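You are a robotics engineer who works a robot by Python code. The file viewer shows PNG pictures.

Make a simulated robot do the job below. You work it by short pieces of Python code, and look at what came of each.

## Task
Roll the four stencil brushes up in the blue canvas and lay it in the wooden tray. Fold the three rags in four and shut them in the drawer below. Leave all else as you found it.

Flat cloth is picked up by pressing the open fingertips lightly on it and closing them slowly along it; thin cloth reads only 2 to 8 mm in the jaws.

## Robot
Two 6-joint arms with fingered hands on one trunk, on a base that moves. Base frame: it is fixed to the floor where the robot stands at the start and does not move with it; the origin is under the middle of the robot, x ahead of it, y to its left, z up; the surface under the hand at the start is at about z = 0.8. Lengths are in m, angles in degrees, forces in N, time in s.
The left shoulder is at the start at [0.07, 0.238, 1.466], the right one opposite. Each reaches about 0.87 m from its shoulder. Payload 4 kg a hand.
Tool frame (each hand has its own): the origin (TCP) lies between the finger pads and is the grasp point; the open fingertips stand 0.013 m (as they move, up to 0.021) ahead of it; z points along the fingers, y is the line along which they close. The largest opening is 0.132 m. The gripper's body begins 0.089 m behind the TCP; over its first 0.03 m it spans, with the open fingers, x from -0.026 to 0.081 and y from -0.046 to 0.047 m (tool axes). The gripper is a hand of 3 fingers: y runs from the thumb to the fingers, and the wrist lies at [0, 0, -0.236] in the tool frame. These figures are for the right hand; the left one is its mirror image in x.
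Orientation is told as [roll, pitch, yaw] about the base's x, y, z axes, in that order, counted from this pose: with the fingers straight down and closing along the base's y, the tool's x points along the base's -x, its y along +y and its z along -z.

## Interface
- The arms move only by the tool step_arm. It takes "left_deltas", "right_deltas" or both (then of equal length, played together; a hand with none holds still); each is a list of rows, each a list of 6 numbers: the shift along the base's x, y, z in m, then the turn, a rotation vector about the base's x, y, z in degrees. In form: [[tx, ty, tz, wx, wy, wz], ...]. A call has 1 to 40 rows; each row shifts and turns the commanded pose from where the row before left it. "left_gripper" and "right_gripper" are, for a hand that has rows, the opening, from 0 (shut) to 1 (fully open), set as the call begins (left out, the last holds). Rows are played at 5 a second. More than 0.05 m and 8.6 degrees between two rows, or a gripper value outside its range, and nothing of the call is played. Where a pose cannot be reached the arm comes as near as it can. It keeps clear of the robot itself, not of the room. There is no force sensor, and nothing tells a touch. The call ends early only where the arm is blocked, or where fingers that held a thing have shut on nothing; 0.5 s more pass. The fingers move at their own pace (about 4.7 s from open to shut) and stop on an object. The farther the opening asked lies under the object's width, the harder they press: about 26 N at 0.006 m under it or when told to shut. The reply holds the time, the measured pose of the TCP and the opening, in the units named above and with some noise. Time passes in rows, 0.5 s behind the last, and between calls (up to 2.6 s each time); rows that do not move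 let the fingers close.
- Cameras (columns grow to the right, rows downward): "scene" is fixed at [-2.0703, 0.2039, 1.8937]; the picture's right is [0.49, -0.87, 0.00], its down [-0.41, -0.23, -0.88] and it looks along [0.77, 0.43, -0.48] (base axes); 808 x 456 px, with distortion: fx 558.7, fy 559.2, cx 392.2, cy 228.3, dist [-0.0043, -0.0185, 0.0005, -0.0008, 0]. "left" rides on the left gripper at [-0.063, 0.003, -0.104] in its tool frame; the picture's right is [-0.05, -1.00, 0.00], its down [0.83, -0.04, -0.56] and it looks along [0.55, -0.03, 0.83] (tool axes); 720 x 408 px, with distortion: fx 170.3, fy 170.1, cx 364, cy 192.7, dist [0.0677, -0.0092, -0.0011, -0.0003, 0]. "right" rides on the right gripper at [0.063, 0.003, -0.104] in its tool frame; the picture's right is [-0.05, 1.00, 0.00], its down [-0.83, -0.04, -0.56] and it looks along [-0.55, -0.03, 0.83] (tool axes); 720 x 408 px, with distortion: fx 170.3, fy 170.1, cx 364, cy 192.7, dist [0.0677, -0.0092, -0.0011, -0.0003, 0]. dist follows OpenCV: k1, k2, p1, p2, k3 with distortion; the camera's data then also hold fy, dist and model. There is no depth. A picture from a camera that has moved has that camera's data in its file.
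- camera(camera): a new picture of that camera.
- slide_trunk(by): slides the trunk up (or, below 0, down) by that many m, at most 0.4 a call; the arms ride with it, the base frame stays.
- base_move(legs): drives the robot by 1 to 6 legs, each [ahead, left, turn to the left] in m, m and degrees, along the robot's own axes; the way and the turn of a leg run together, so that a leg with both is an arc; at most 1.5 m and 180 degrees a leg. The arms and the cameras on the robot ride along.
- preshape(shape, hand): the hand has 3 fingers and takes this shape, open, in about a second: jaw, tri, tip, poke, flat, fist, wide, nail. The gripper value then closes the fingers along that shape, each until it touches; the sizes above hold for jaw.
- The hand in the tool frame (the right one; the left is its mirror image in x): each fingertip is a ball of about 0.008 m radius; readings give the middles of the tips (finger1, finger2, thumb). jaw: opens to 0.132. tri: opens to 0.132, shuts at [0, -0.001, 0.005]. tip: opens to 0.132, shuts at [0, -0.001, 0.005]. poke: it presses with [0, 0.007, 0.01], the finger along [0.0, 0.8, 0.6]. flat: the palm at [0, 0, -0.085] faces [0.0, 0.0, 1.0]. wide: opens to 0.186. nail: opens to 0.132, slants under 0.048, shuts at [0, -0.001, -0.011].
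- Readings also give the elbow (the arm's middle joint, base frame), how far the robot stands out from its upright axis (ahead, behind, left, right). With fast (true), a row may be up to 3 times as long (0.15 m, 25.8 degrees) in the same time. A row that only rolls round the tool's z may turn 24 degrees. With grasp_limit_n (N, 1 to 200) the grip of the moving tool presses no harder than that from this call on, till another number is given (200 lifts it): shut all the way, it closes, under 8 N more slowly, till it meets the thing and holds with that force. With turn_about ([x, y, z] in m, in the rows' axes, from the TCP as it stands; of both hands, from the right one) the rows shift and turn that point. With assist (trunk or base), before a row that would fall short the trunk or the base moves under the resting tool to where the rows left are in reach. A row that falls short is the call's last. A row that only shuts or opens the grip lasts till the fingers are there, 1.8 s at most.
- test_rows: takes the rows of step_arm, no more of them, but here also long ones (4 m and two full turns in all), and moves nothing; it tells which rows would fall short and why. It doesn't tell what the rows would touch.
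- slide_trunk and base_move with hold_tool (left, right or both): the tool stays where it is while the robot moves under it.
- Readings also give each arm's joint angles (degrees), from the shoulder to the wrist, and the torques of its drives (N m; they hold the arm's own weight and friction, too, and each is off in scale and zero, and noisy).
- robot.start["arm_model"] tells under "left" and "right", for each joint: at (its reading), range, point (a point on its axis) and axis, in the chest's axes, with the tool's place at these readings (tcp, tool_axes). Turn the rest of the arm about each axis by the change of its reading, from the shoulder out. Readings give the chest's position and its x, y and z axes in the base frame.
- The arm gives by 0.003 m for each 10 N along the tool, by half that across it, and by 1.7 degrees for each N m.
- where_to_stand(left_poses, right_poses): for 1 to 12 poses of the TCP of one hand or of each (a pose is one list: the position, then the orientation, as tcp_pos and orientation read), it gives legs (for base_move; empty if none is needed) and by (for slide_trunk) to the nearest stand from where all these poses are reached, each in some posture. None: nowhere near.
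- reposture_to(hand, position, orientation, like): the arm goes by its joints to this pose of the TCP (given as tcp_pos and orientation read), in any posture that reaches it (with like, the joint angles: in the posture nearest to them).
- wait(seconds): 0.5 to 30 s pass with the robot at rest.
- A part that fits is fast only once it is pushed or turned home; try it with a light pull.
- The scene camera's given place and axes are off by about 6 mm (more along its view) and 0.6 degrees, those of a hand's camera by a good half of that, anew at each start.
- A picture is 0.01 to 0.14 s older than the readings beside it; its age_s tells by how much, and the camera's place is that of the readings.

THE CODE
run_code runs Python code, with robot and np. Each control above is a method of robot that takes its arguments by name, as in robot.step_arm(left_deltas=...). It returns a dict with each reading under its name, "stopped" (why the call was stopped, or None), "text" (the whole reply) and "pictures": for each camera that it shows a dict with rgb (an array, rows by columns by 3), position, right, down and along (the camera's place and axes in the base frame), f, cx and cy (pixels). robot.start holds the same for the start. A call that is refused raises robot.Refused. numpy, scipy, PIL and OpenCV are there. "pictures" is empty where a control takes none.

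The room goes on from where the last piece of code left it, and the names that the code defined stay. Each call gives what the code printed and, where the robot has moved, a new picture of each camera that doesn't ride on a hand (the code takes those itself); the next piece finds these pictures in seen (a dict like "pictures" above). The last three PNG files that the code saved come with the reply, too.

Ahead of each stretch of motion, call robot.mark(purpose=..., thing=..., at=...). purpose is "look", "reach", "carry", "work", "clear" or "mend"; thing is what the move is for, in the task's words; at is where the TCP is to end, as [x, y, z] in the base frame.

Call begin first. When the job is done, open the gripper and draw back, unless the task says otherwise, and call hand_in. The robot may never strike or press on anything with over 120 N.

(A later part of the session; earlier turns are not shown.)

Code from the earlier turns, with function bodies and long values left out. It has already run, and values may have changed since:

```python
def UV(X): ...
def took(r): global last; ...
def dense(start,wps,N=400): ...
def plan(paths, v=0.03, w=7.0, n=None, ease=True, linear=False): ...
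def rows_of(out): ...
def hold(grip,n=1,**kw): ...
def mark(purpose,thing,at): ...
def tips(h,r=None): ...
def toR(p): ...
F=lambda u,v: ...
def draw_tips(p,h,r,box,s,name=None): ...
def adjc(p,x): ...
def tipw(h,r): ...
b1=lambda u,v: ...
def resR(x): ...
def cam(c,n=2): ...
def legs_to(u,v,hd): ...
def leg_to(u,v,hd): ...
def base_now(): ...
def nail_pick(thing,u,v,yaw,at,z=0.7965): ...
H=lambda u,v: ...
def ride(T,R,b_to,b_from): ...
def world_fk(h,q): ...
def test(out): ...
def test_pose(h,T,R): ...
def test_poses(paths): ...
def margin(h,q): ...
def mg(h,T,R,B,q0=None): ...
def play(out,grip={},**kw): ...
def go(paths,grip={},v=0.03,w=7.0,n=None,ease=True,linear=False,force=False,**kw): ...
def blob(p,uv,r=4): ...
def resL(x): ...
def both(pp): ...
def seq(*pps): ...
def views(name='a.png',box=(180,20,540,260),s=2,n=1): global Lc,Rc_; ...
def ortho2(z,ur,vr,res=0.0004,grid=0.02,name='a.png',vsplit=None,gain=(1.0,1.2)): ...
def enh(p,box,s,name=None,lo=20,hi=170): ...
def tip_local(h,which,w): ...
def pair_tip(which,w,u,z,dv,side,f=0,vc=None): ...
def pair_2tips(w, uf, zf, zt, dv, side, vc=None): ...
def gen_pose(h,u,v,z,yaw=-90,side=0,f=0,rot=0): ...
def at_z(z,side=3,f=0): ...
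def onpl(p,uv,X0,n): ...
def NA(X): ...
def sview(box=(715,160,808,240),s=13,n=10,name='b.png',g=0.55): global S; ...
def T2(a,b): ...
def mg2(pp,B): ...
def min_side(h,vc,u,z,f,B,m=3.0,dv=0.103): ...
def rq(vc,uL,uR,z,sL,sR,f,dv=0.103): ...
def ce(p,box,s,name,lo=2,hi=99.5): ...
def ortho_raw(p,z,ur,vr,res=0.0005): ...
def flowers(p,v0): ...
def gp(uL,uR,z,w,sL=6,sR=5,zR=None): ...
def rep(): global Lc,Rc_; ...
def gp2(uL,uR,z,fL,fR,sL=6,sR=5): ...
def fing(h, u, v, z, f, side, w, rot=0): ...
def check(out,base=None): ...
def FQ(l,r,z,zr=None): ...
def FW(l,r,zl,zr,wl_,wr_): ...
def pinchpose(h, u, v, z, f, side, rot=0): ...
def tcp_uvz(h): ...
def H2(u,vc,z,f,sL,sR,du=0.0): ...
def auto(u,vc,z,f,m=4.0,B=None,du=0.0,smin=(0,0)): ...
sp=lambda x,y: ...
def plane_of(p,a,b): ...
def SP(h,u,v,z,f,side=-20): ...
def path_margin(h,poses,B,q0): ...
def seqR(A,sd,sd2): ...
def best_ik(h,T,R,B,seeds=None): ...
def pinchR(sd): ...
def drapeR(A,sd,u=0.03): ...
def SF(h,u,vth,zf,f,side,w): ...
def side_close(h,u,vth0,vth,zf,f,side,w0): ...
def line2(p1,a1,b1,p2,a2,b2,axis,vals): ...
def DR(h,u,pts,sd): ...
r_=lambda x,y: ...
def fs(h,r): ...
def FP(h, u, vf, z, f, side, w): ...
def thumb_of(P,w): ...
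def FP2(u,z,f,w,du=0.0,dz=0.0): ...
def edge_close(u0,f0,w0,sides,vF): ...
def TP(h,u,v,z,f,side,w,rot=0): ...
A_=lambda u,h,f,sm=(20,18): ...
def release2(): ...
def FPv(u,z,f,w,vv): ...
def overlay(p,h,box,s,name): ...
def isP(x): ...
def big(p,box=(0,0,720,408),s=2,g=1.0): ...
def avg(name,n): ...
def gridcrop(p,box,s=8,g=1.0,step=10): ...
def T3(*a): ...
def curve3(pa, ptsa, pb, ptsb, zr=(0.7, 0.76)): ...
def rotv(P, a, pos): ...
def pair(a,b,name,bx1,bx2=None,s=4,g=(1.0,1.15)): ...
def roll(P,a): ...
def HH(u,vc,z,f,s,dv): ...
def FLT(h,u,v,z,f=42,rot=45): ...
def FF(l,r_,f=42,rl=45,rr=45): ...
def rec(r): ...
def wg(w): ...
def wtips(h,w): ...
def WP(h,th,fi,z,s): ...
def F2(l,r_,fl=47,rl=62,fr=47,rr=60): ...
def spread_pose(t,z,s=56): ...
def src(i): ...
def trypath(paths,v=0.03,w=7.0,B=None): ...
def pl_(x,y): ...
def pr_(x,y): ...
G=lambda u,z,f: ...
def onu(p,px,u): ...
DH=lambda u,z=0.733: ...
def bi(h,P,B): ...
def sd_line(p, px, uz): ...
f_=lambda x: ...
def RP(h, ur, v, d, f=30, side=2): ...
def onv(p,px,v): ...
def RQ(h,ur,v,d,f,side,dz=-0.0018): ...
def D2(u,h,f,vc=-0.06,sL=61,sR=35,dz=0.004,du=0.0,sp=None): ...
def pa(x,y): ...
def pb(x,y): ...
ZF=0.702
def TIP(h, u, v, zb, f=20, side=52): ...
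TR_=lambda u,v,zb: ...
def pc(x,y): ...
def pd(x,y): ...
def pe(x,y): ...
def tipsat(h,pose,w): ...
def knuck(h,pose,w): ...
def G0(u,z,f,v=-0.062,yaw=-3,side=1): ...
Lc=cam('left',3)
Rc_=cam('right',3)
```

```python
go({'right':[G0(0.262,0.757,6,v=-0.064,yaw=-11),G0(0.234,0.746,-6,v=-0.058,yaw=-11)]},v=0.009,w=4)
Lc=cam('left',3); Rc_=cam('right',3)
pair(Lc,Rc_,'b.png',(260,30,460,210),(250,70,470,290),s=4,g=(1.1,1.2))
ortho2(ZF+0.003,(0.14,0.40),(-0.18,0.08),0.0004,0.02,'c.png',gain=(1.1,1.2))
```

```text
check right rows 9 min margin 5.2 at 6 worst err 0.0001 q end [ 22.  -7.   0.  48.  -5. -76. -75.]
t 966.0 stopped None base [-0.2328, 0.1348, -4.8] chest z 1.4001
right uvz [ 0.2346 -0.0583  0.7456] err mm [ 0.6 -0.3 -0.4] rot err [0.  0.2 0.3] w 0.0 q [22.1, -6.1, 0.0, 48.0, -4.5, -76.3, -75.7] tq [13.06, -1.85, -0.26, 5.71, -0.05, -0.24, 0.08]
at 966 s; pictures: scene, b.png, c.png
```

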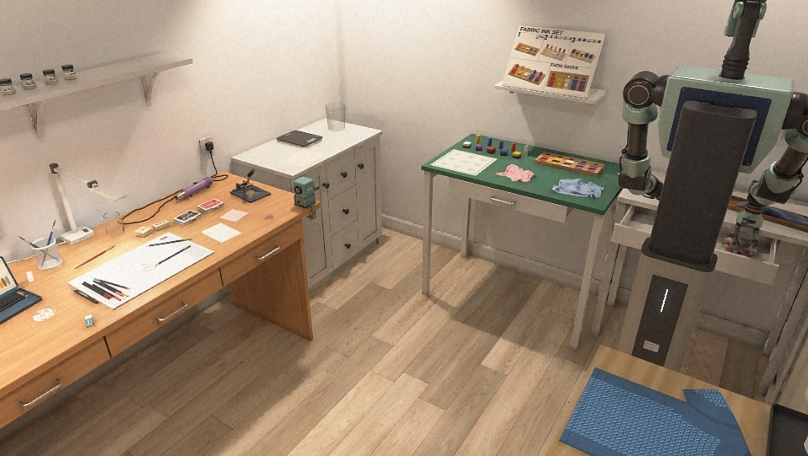

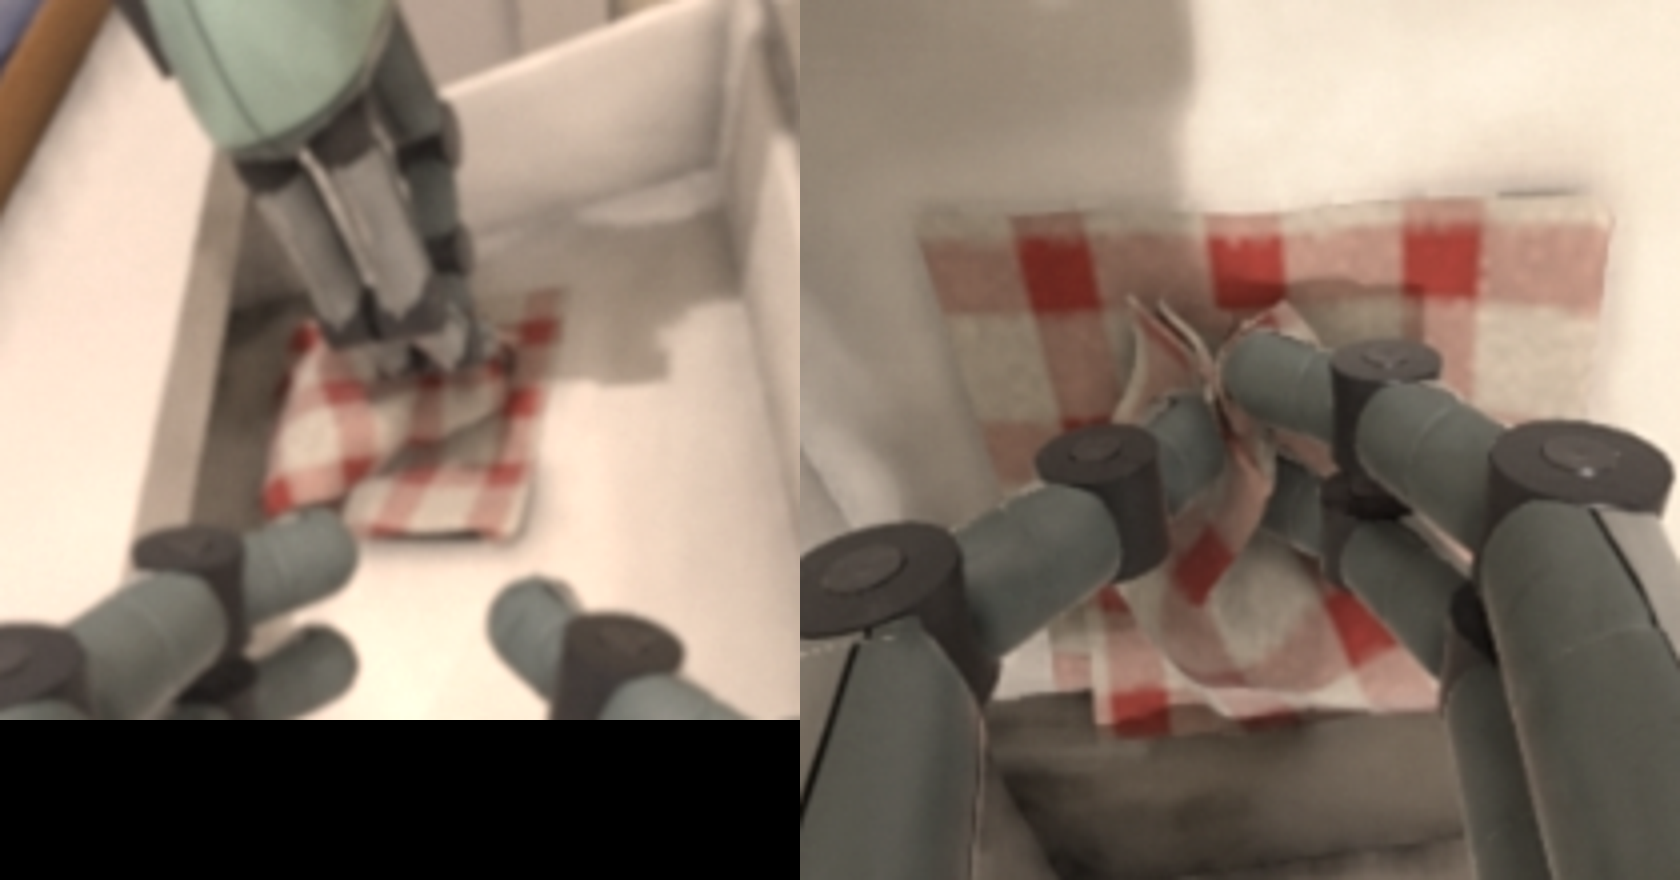

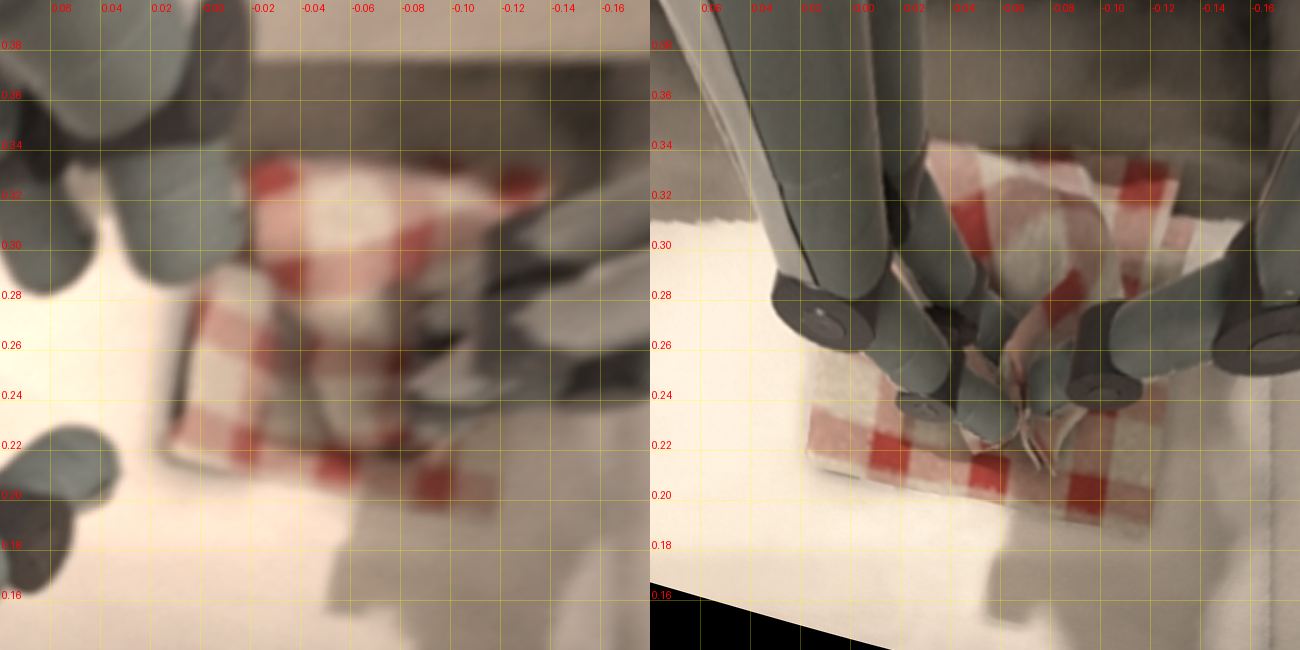

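```python
Lc=cam('left',6); Rc_=cam('right',6)
gridcrop(Lc,(315,85,415,175),11,1.2).save('a.png')
gridcrop(Rc_,(300,115,420,215),10,1.4).save('b.png')
print(UV(Lc['position']),UV(Rc_['position']))
```

```text
[0.1811 0.1681 0.9324] [ 0.1871 -0.0456  0.8553]
at 966 s; pictures: a.png, b.png
```

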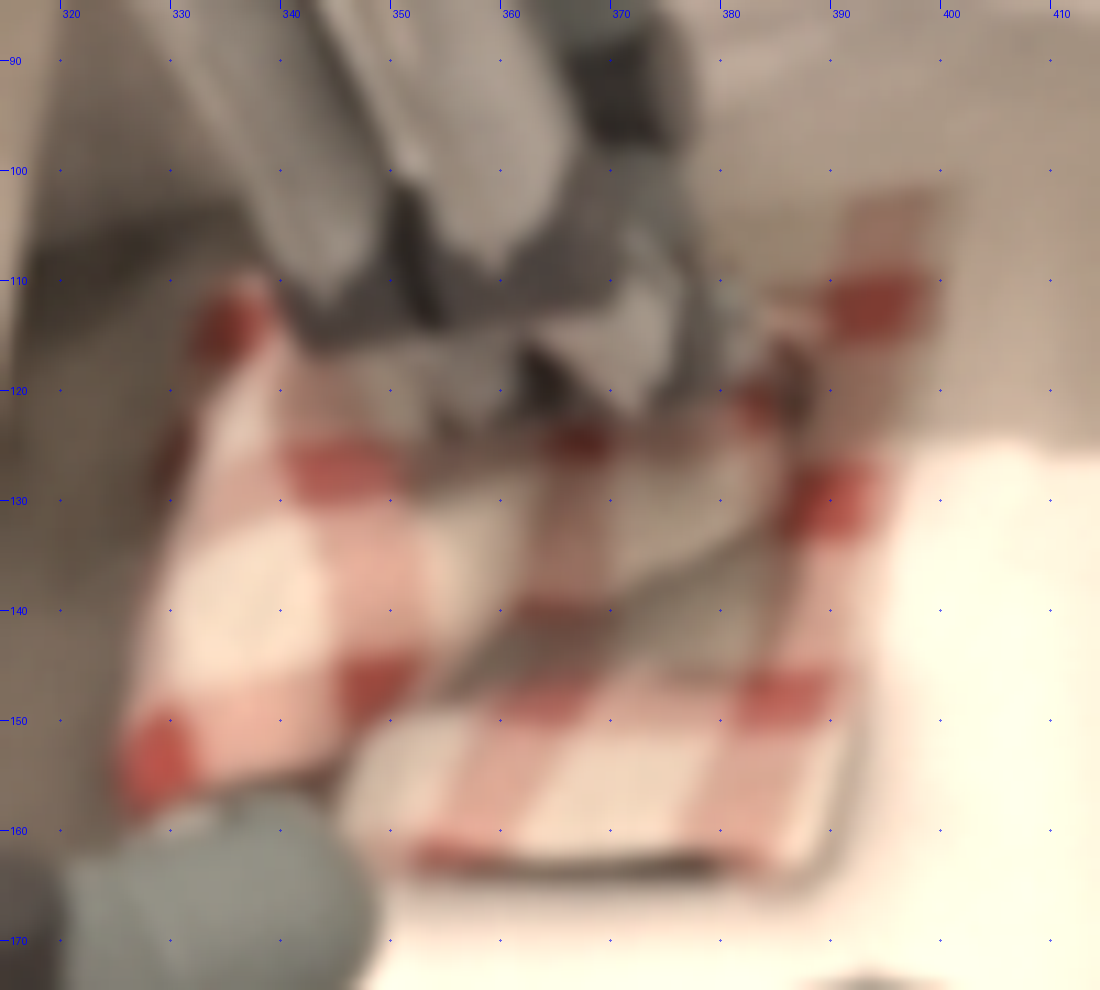

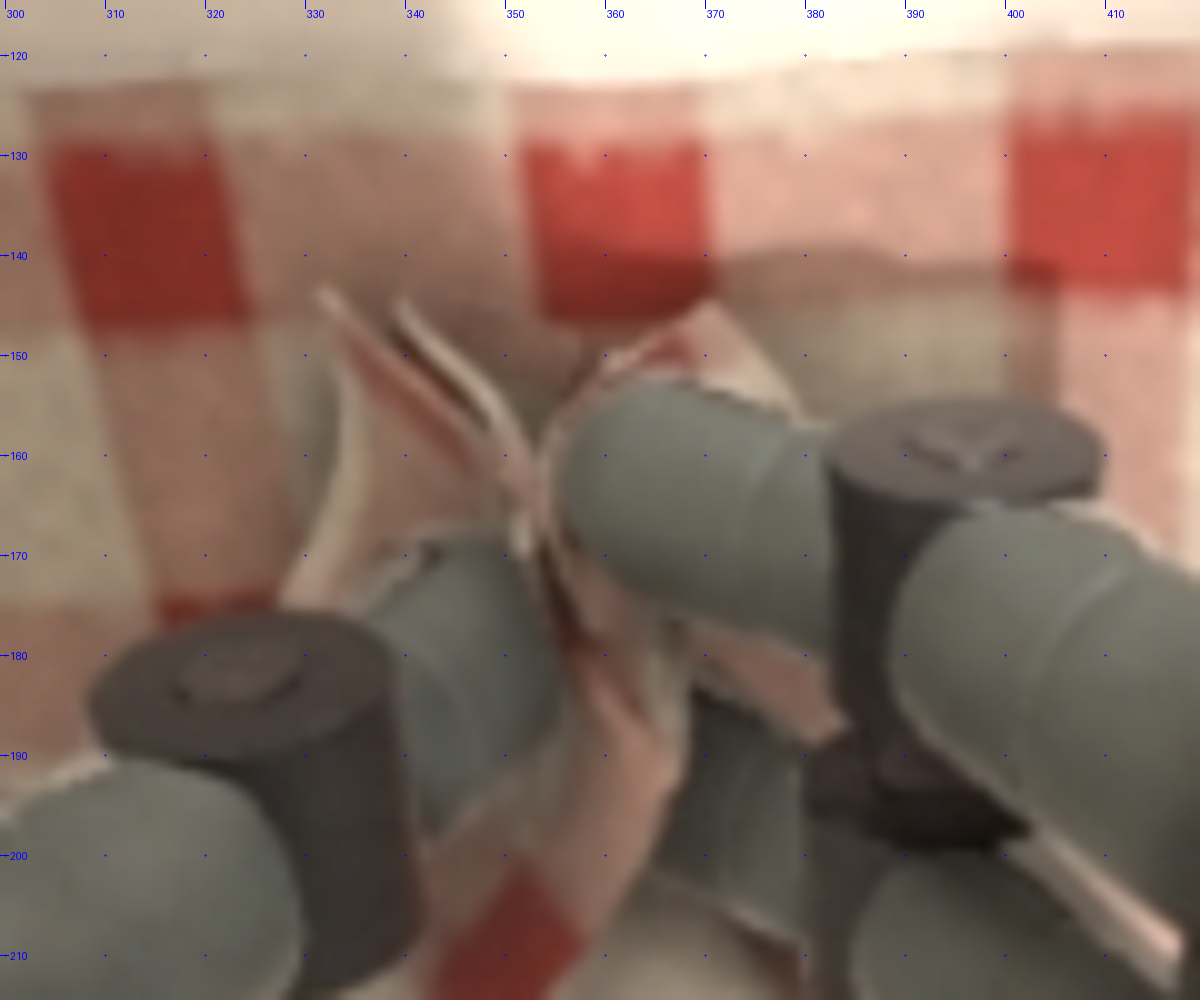

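```python
go({'right':[G0(0.228,0.742,-8,v=-0.057,yaw=-11),G0(0.228,0.733,-6,v=-0.057,yaw=-11)]},v=0.005,w=3)
Lc=cam('left',3); Rc_=cam('right',3)
pair(Lc,Rc_,'b.png',(300,70,430,190),(280,100,440,250),s=6,g=(1.1,1.3))
```

```text
check right rows 6 min margin 5.8 at 0 worst err 0.0001 q end [ 22.  -7.   0.  45.  -5. -73. -75.]
t 967.4 stopped None base [-0.2328, 0.1348, -4.8] chest z 1.4001
right uvz [ 0.228  -0.0573  0.7334] err mm [ 0.  -0.3  0.4] rot err [ 0.1  0.4 -0.1] w 0.0 q [22.3, -6.0, 0.0, 45.2, -4.4, -73.9, -75.2] tq [13.07, -1.58, -0.17, 5.6, -0.04, -0.05, 0.06]
at 967 s; pictures: scene, b.png
```

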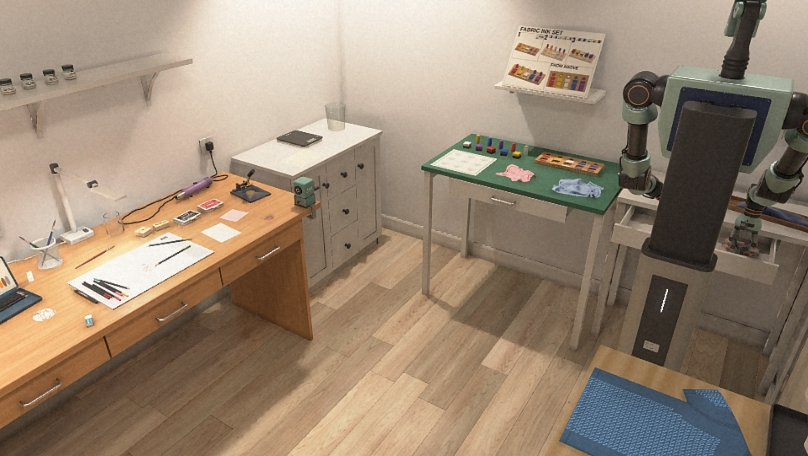

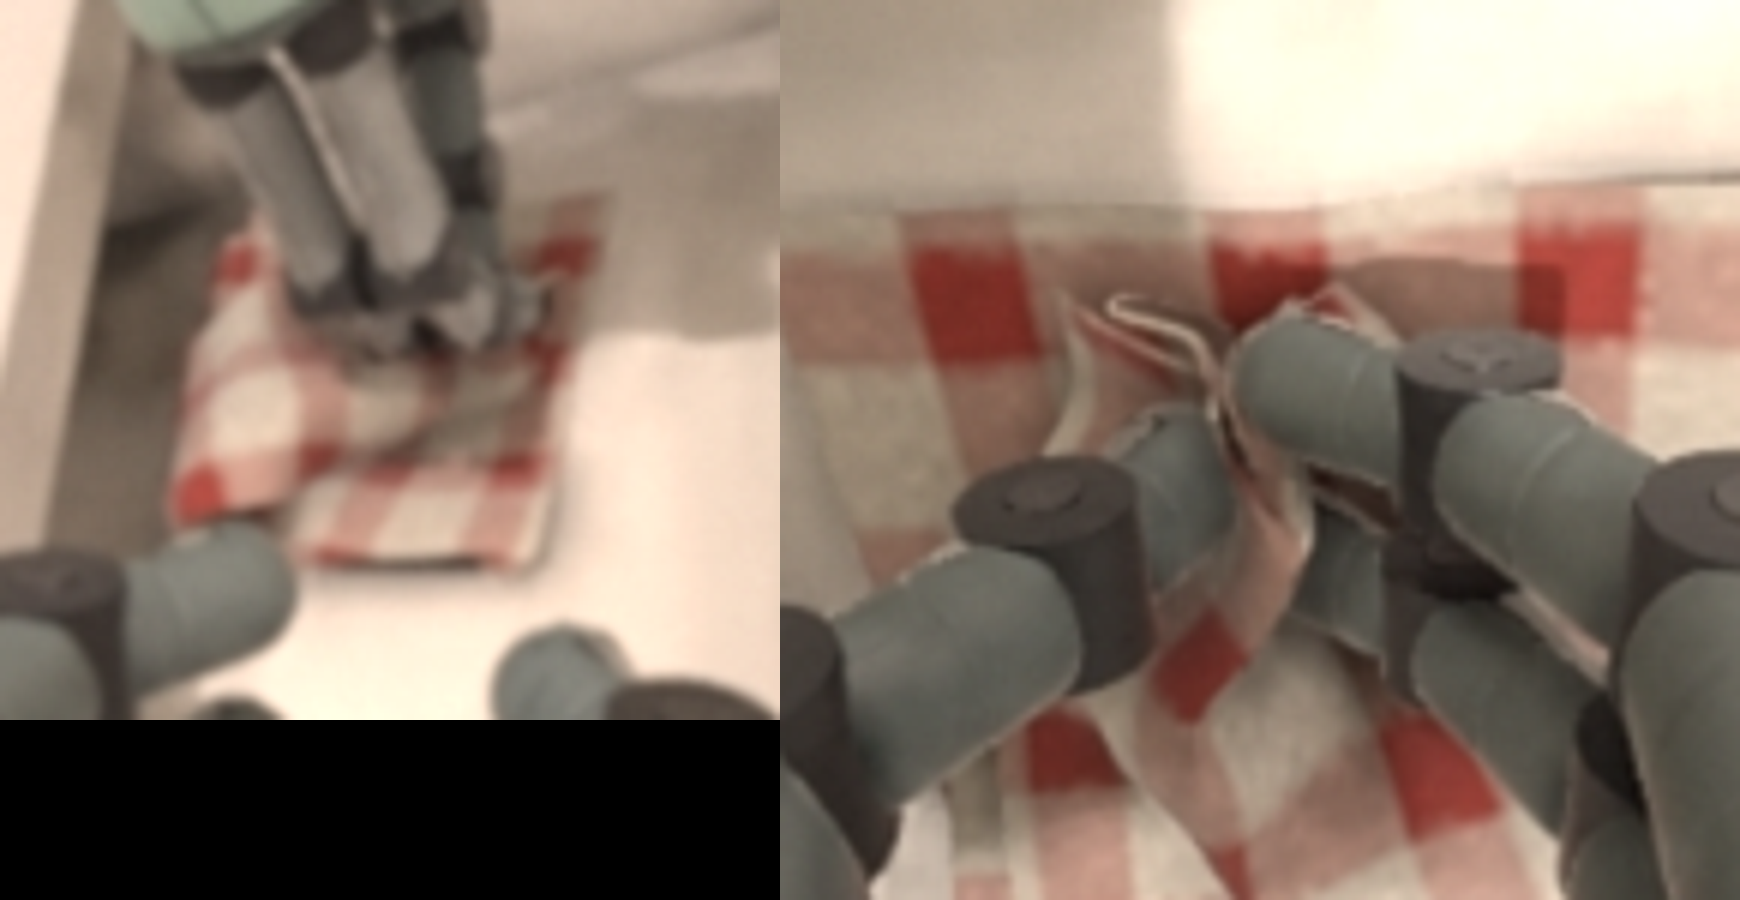

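```python
ax=np.array([np.cos(np.radians(11)),-np.sin(np.radians(11))])
def GS(s,z,f): return G0(0.232+s*ax[0],z,f,v=-0.058+s*ax[1],yaw=-11)
go({'right':[GS(0.004,0.751,-4)]},v=0.008,w=3)
R1=cam('right',3); L1=cam('left',3)
pair(L1,R1,'a.png',(300,70,430,190),(280,100,440,250),s=6,g=(1.1,1.3))
```

```text
check right rows 5 min margin 5.0 at 4 worst err 0.0001 q end [ 19.  -7.   0.  53.  -5. -76. -76.]
t 968.7 stopped None base [-0.2328, 0.1348, -4.8] chest z 1.4001
right uvz [ 0.2366 -0.0588  0.7512] err mm [ 0.7 -0.1  0.2] rot err [ 0.1  0.2 -0.1] w 0.0 q [19.7, -6.2, 0.0, 52.7, -4.8, -76.6, -75.7] tq [12.11, -1.0, -0.21, 6.01, 0.11, -0.15, 0.0]
at 969 s; pictures: scene, a.png
```

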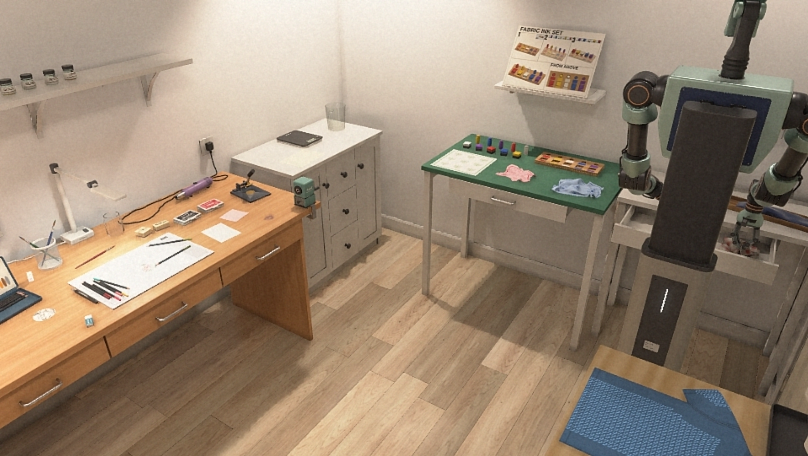

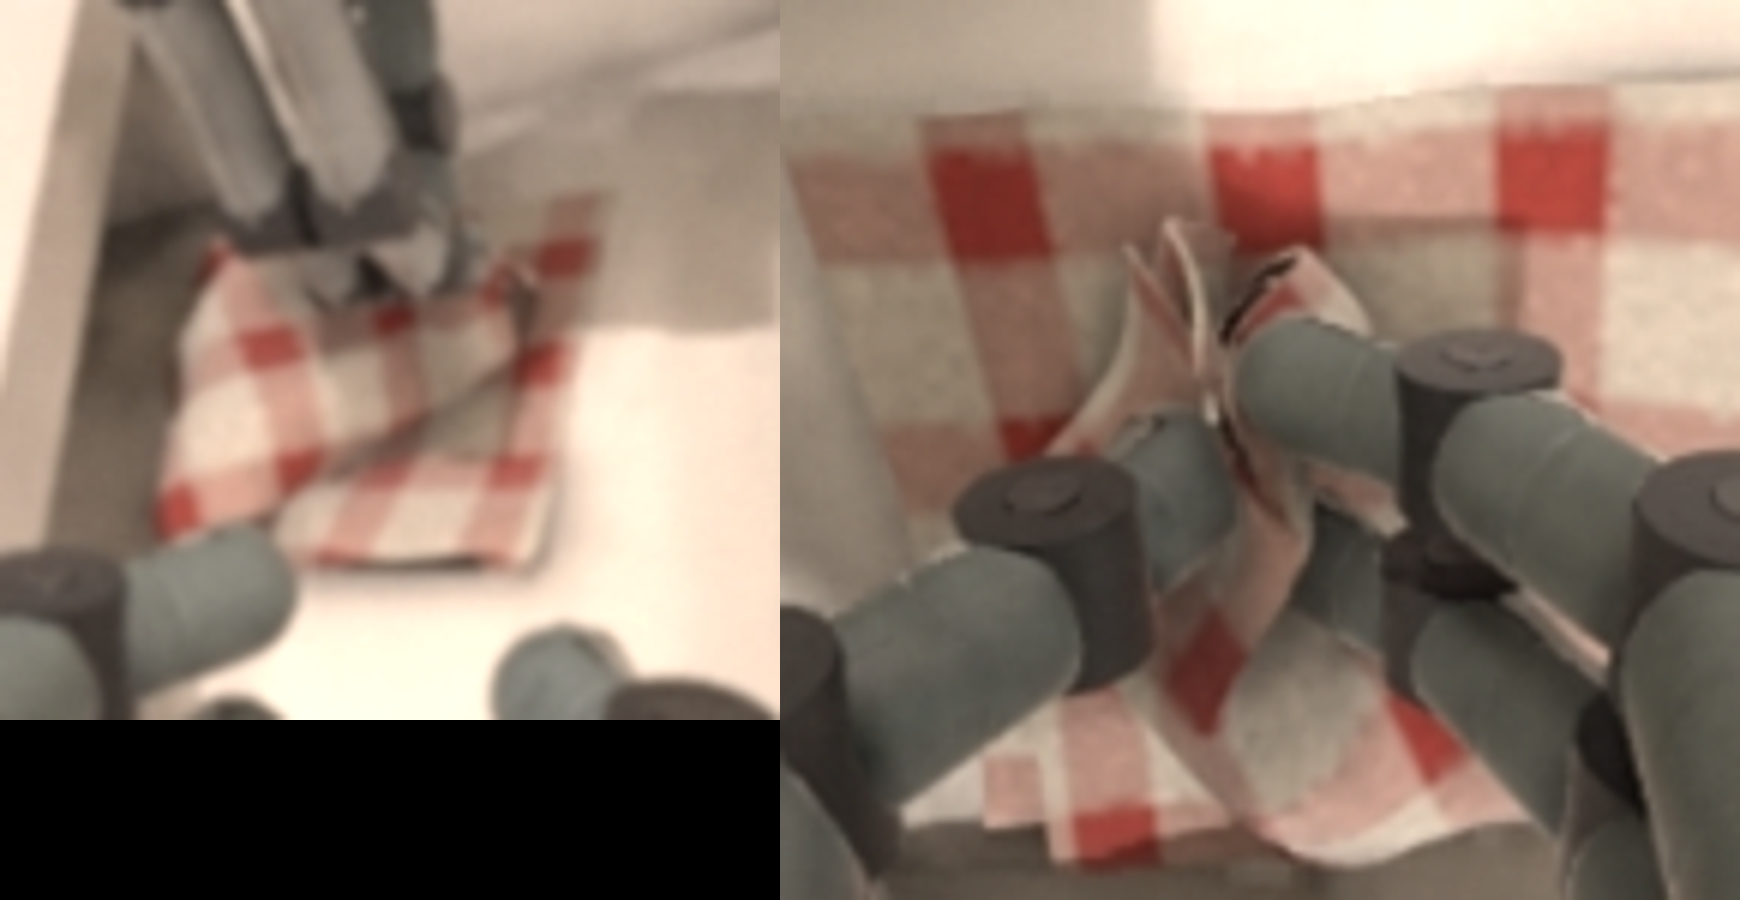

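```python
go({'right':[GS(0.010,0.766,-6)]},v=0.008,w=3)
R1=cam('right',3); L1=cam('left',3)
pair(L1,R1,'a.png',(300,60,430,190),(280,90,440,250),s=6,g=(1.1,1.3))
Lc,Rc_=L1,R1
ortho2(ZF+0.008,(0.14,0.40),(-0.18,0.08),0.0004,0.02,'c.png',gain=(1.1,1.2))
```

```text
check right rows 5 min margin 5.0 at 0 worst err 0.0000 q end [ 21.  -7.   0.  53.  -5. -80. -76.]
t 969.9 stopped None base [-0.2328, 0.1348, -4.8] chest z 1.4001
right uvz [ 0.243  -0.0598  0.7657] err mm [ 1.1  0.2 -0.3] rot err [ 0.1 -0.1 -0. ] w 0.0 q [21.7, -6.1, 0.0, 52.6, -4.5, -80.2, -75.7] tq [13.01, -0.87, -0.19, 5.65, 0.11, -0.25, 0.01]
at 970 s; pictures: scene, a.png, c.png
```

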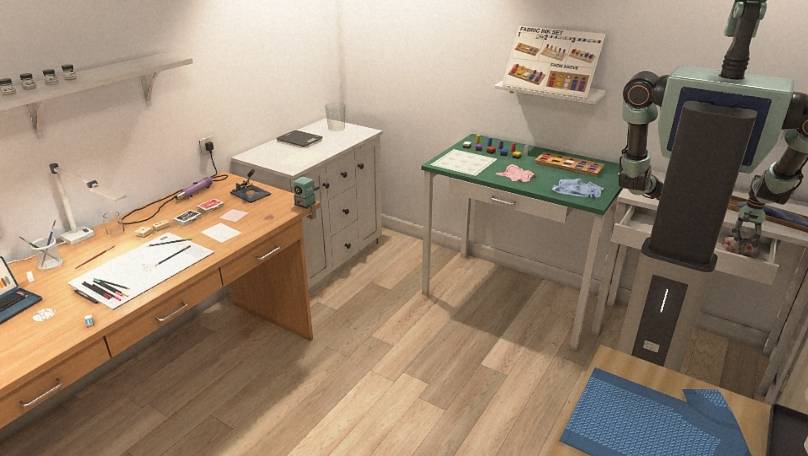

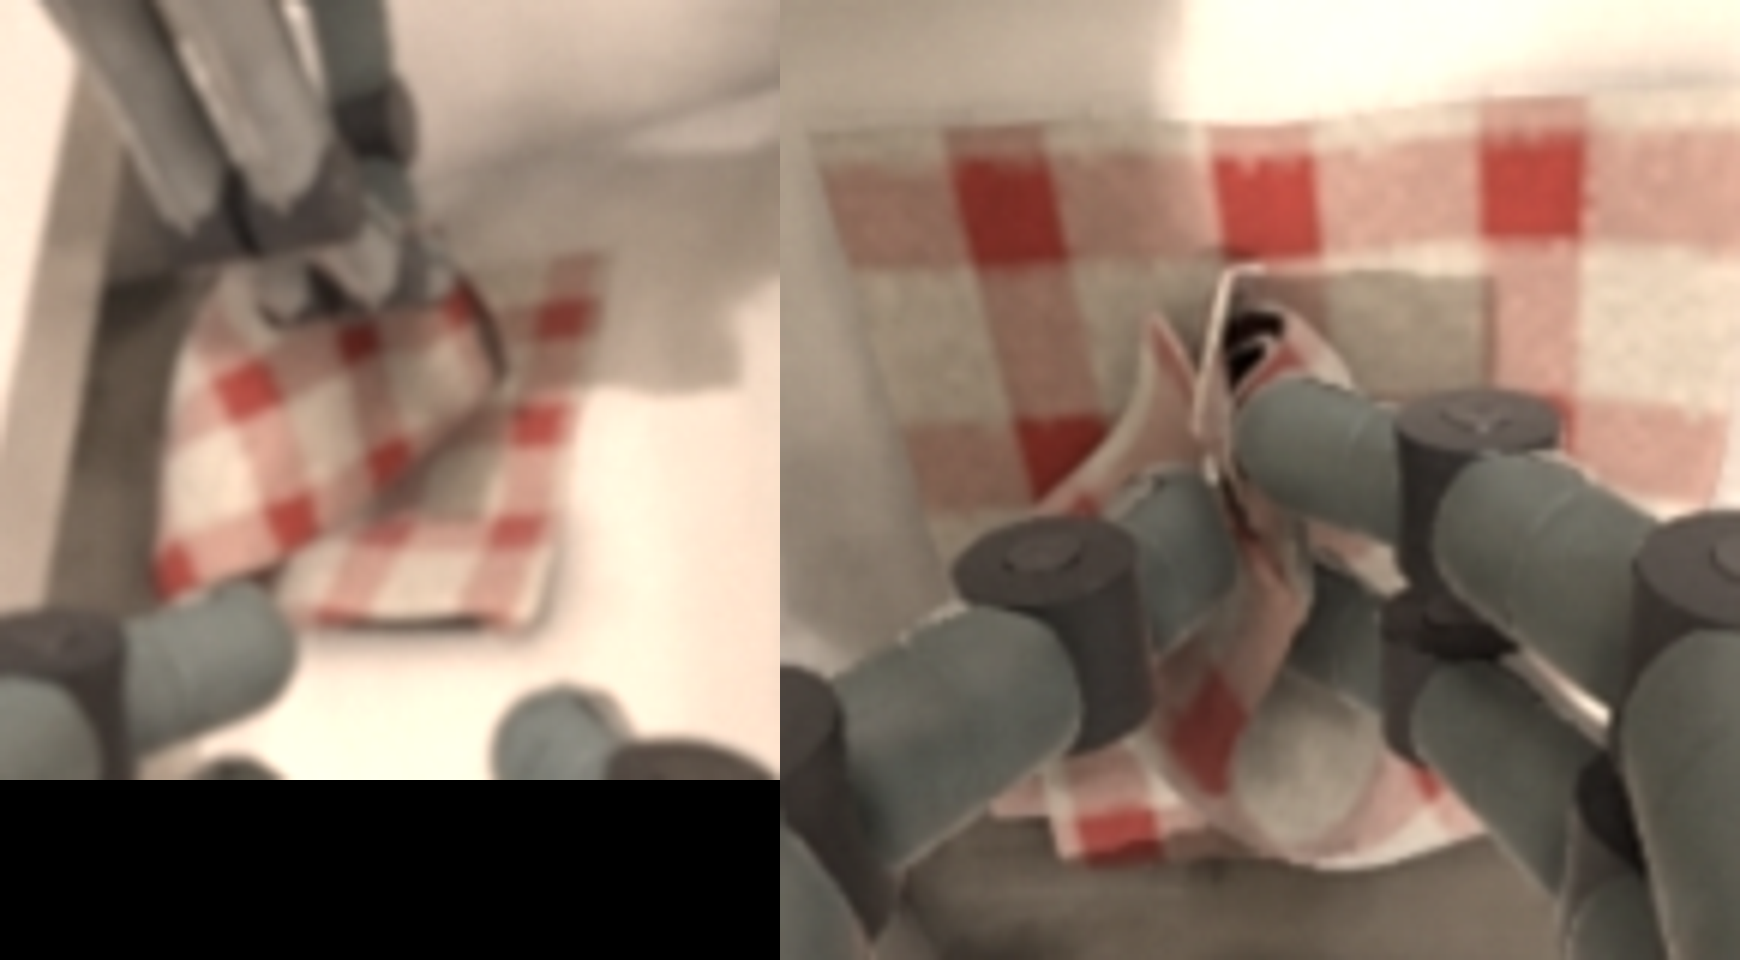

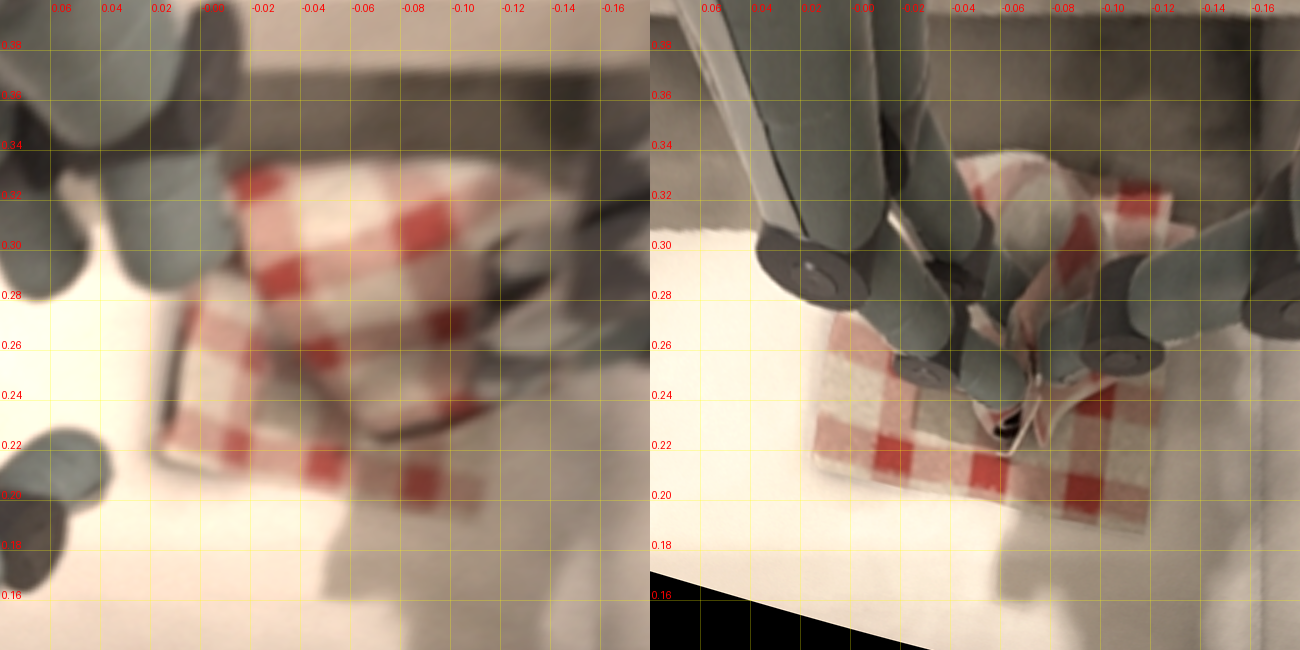

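```python
def G1(u,v,z,f=-6,side=1): return G0(u,z,f,v=v,yaw=-11,side=side)
go({'right':[G1(0.250,-0.075,0.778),G1(0.246,-0.100,0.776),G1(0.241,-0.098,0.765),G1(0.238,-0.074,0.756),G1(0.237,-0.050,0.751,side=3)]},v=0.008,w=3)
R1=cam('right',3); L1=cam('left',3)
pair(L1,R1,'a.png',(300,60,430,190),(280,90,440,250),s=6,g=(1.1,1.3))
Lc,Rc_=L1,R1
ortho2(ZF+0.008,(0.14,0.40),(-0.18,0.08),0.0004,0.02,'c.png',gain=(1.1,1.2))
```

```text
check right rows 16 min margin 5.9 at 15 worst err 0.0001 q end [ 22.  -7.   0.  49.  -3. -77. -76.]
t 973.5 stopped None base [-0.2328, 0.1348, -4.8] chest z 1.4001
right uvz [ 0.2373 -0.0499  0.7509] err mm [ 0.3  0.1 -0.1] rot err [-0.3  0.1  0.2] w 0.0 q [22.1, -6.3, 0.0, 49.0, -2.9, -77.1, -75.9] tq [12.21, -1.82, -0.22, 6.08, 0.03, -0.08, 0.04]
at 974 s; pictures: scene, a.png, c.png
```

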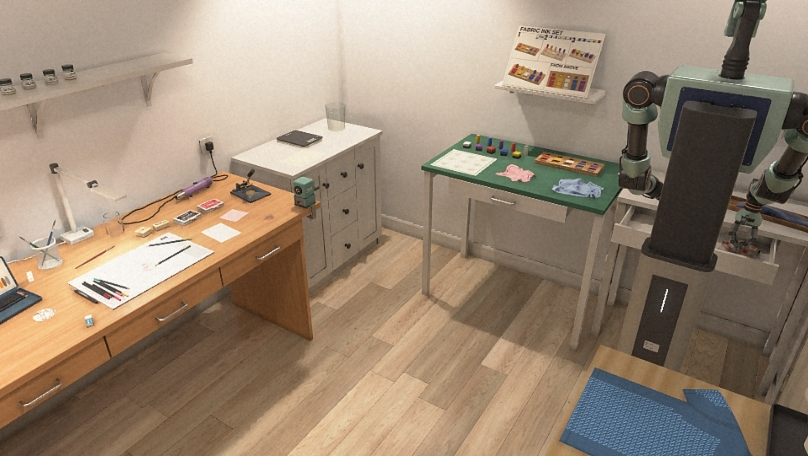

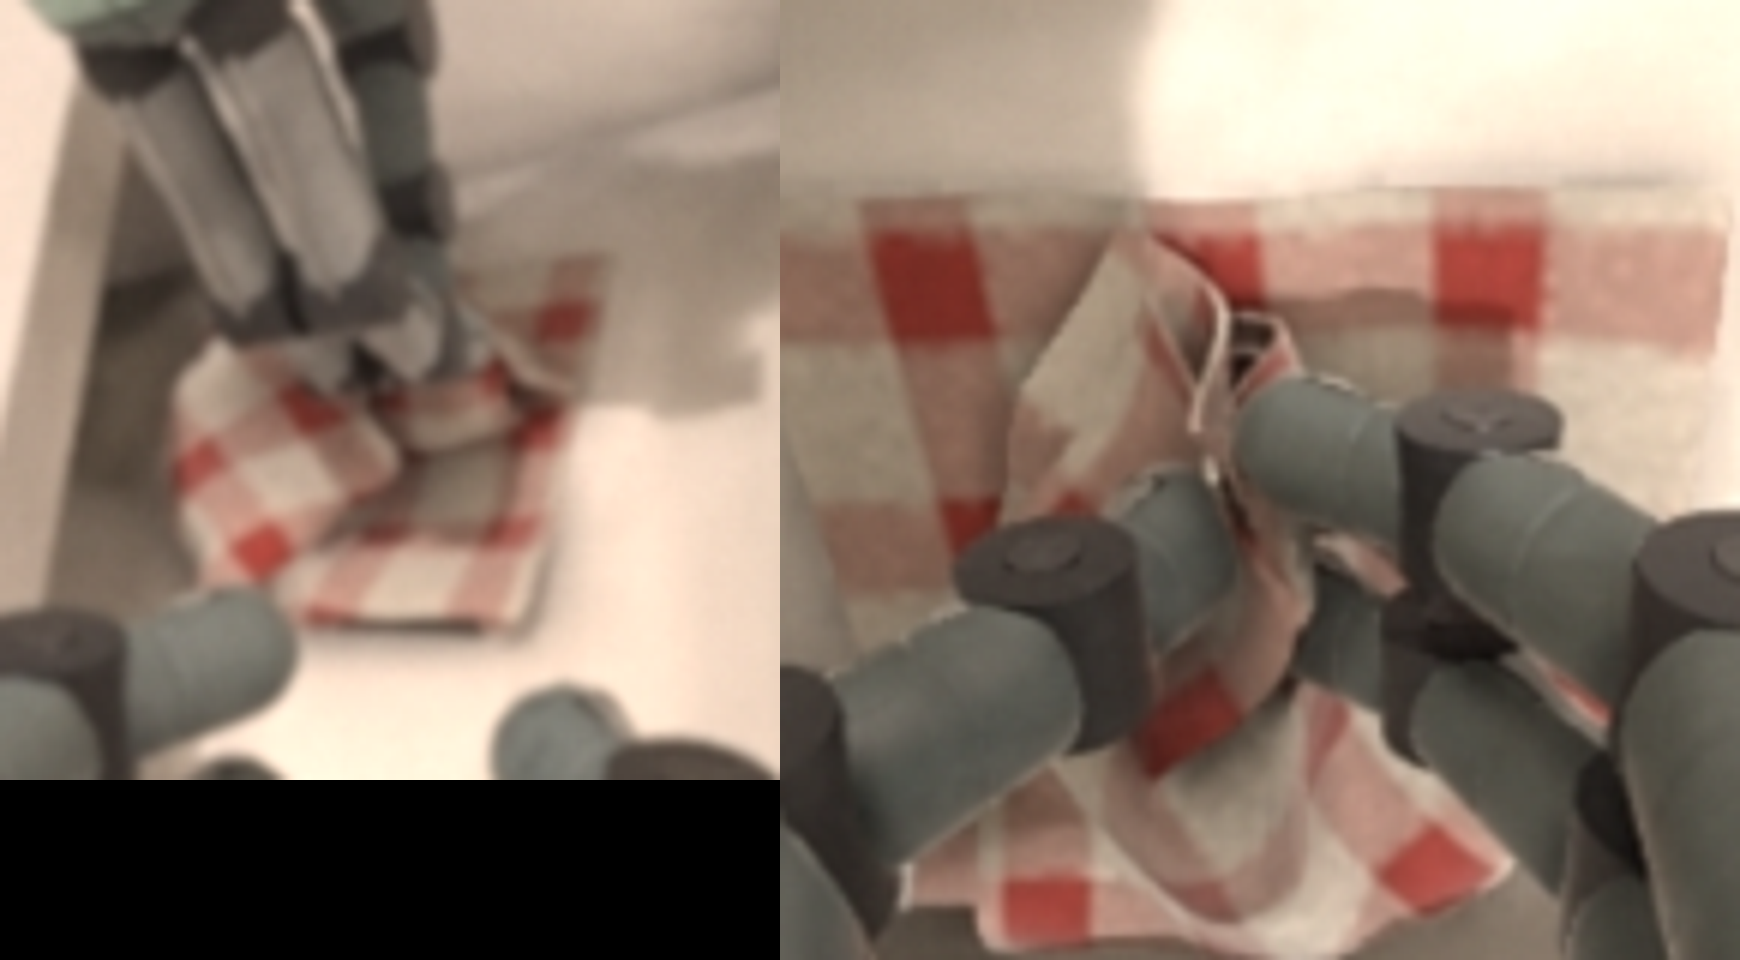

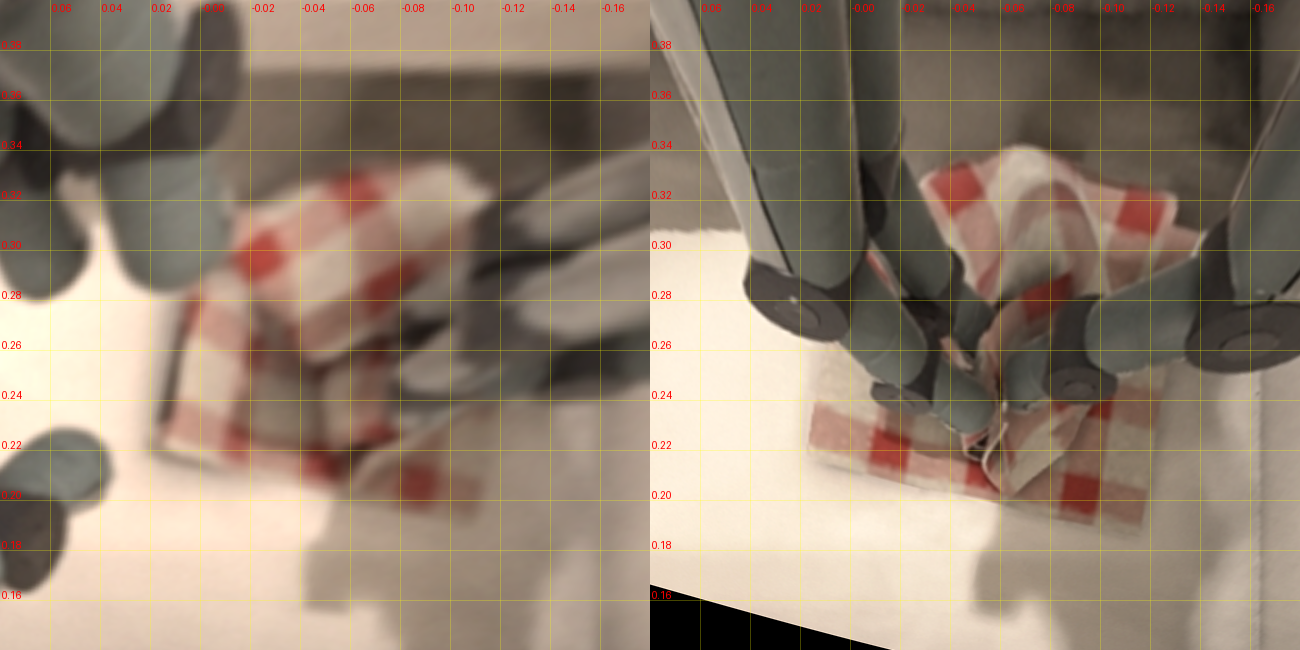

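```python
go({'right':[G1(0.243,-0.052,0.770,-4),G1(0.262,-0.057,0.785,4),G1(0.279,-0.060,0.783,13),G1(0.282,-0.060,0.766,19)]},v=0.012,w=4)
R0_=cam('right',2); L0_=cam('left',2)
go({'right':[G1(0.272,-0.060,0.772,10),G1(0.248,-0.058,0.770,-6)]},v=0.010,w=4)
R1=cam('right',3); L1=cam('left',3)
pair(L0_,R0_,'b.png',(300,60,430,190),(280,90,440,250),s=6,g=(1.1,1.3))
pair(L1,R1,'a.png',(300,60,430,190),(280,90,440,250),s=6,g=(1.1,1.3))
Lc,Rc_=L1,R1
ortho2(ZF+0.008,(0.14,0.40),(-0.18,0.08),0.0004,0.02,'c.png',gain=(1.1,1.2))
```

```text
check right rows 10 min margin 4.0 at 3 worst err 0.0001 q end [  9.  -7.   0.  68.  -7. -58. -77.]
t 975.9 stopped None base [-0.2328, 0.1348, -4.8] chest z 1.4001
right uvz [ 0.282  -0.0599  0.7659] err mm [-0.   0.1 -0.1] rot err [ 0.2  0.2 -0. ] w 0.0 q [9.0, -6.9, 0.0, 67.8, -6.6, -58.0, -77.0] tq [9.66, -2.13, -0.02, 6.62, -0.02, 0.34, 0.04]
check right rows 9 min margin 4.3 at 0 worst err 0.0001 q end [ 23.  -7.   0.  51.  -5. -80. -75.]
t 978.2 stopped None base [-0.2328, 0.1348, -4.8] chest z 1.4001
right uvz [ 0.2484 -0.0578  0.7695] err mm [ 0.4  0.2 -0.5] rot err [ 0.2 -0.   0. ] w 0.0 q [22.8, -6.3, 0.0, 51.7, -4.4, -80.4, -75.7] tq [12.95, -1.96, -0.21, 6.18, -0.02, -0.23, -0.01]
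at 978 s; pictures: scene, b.png, a.png, c.png
```

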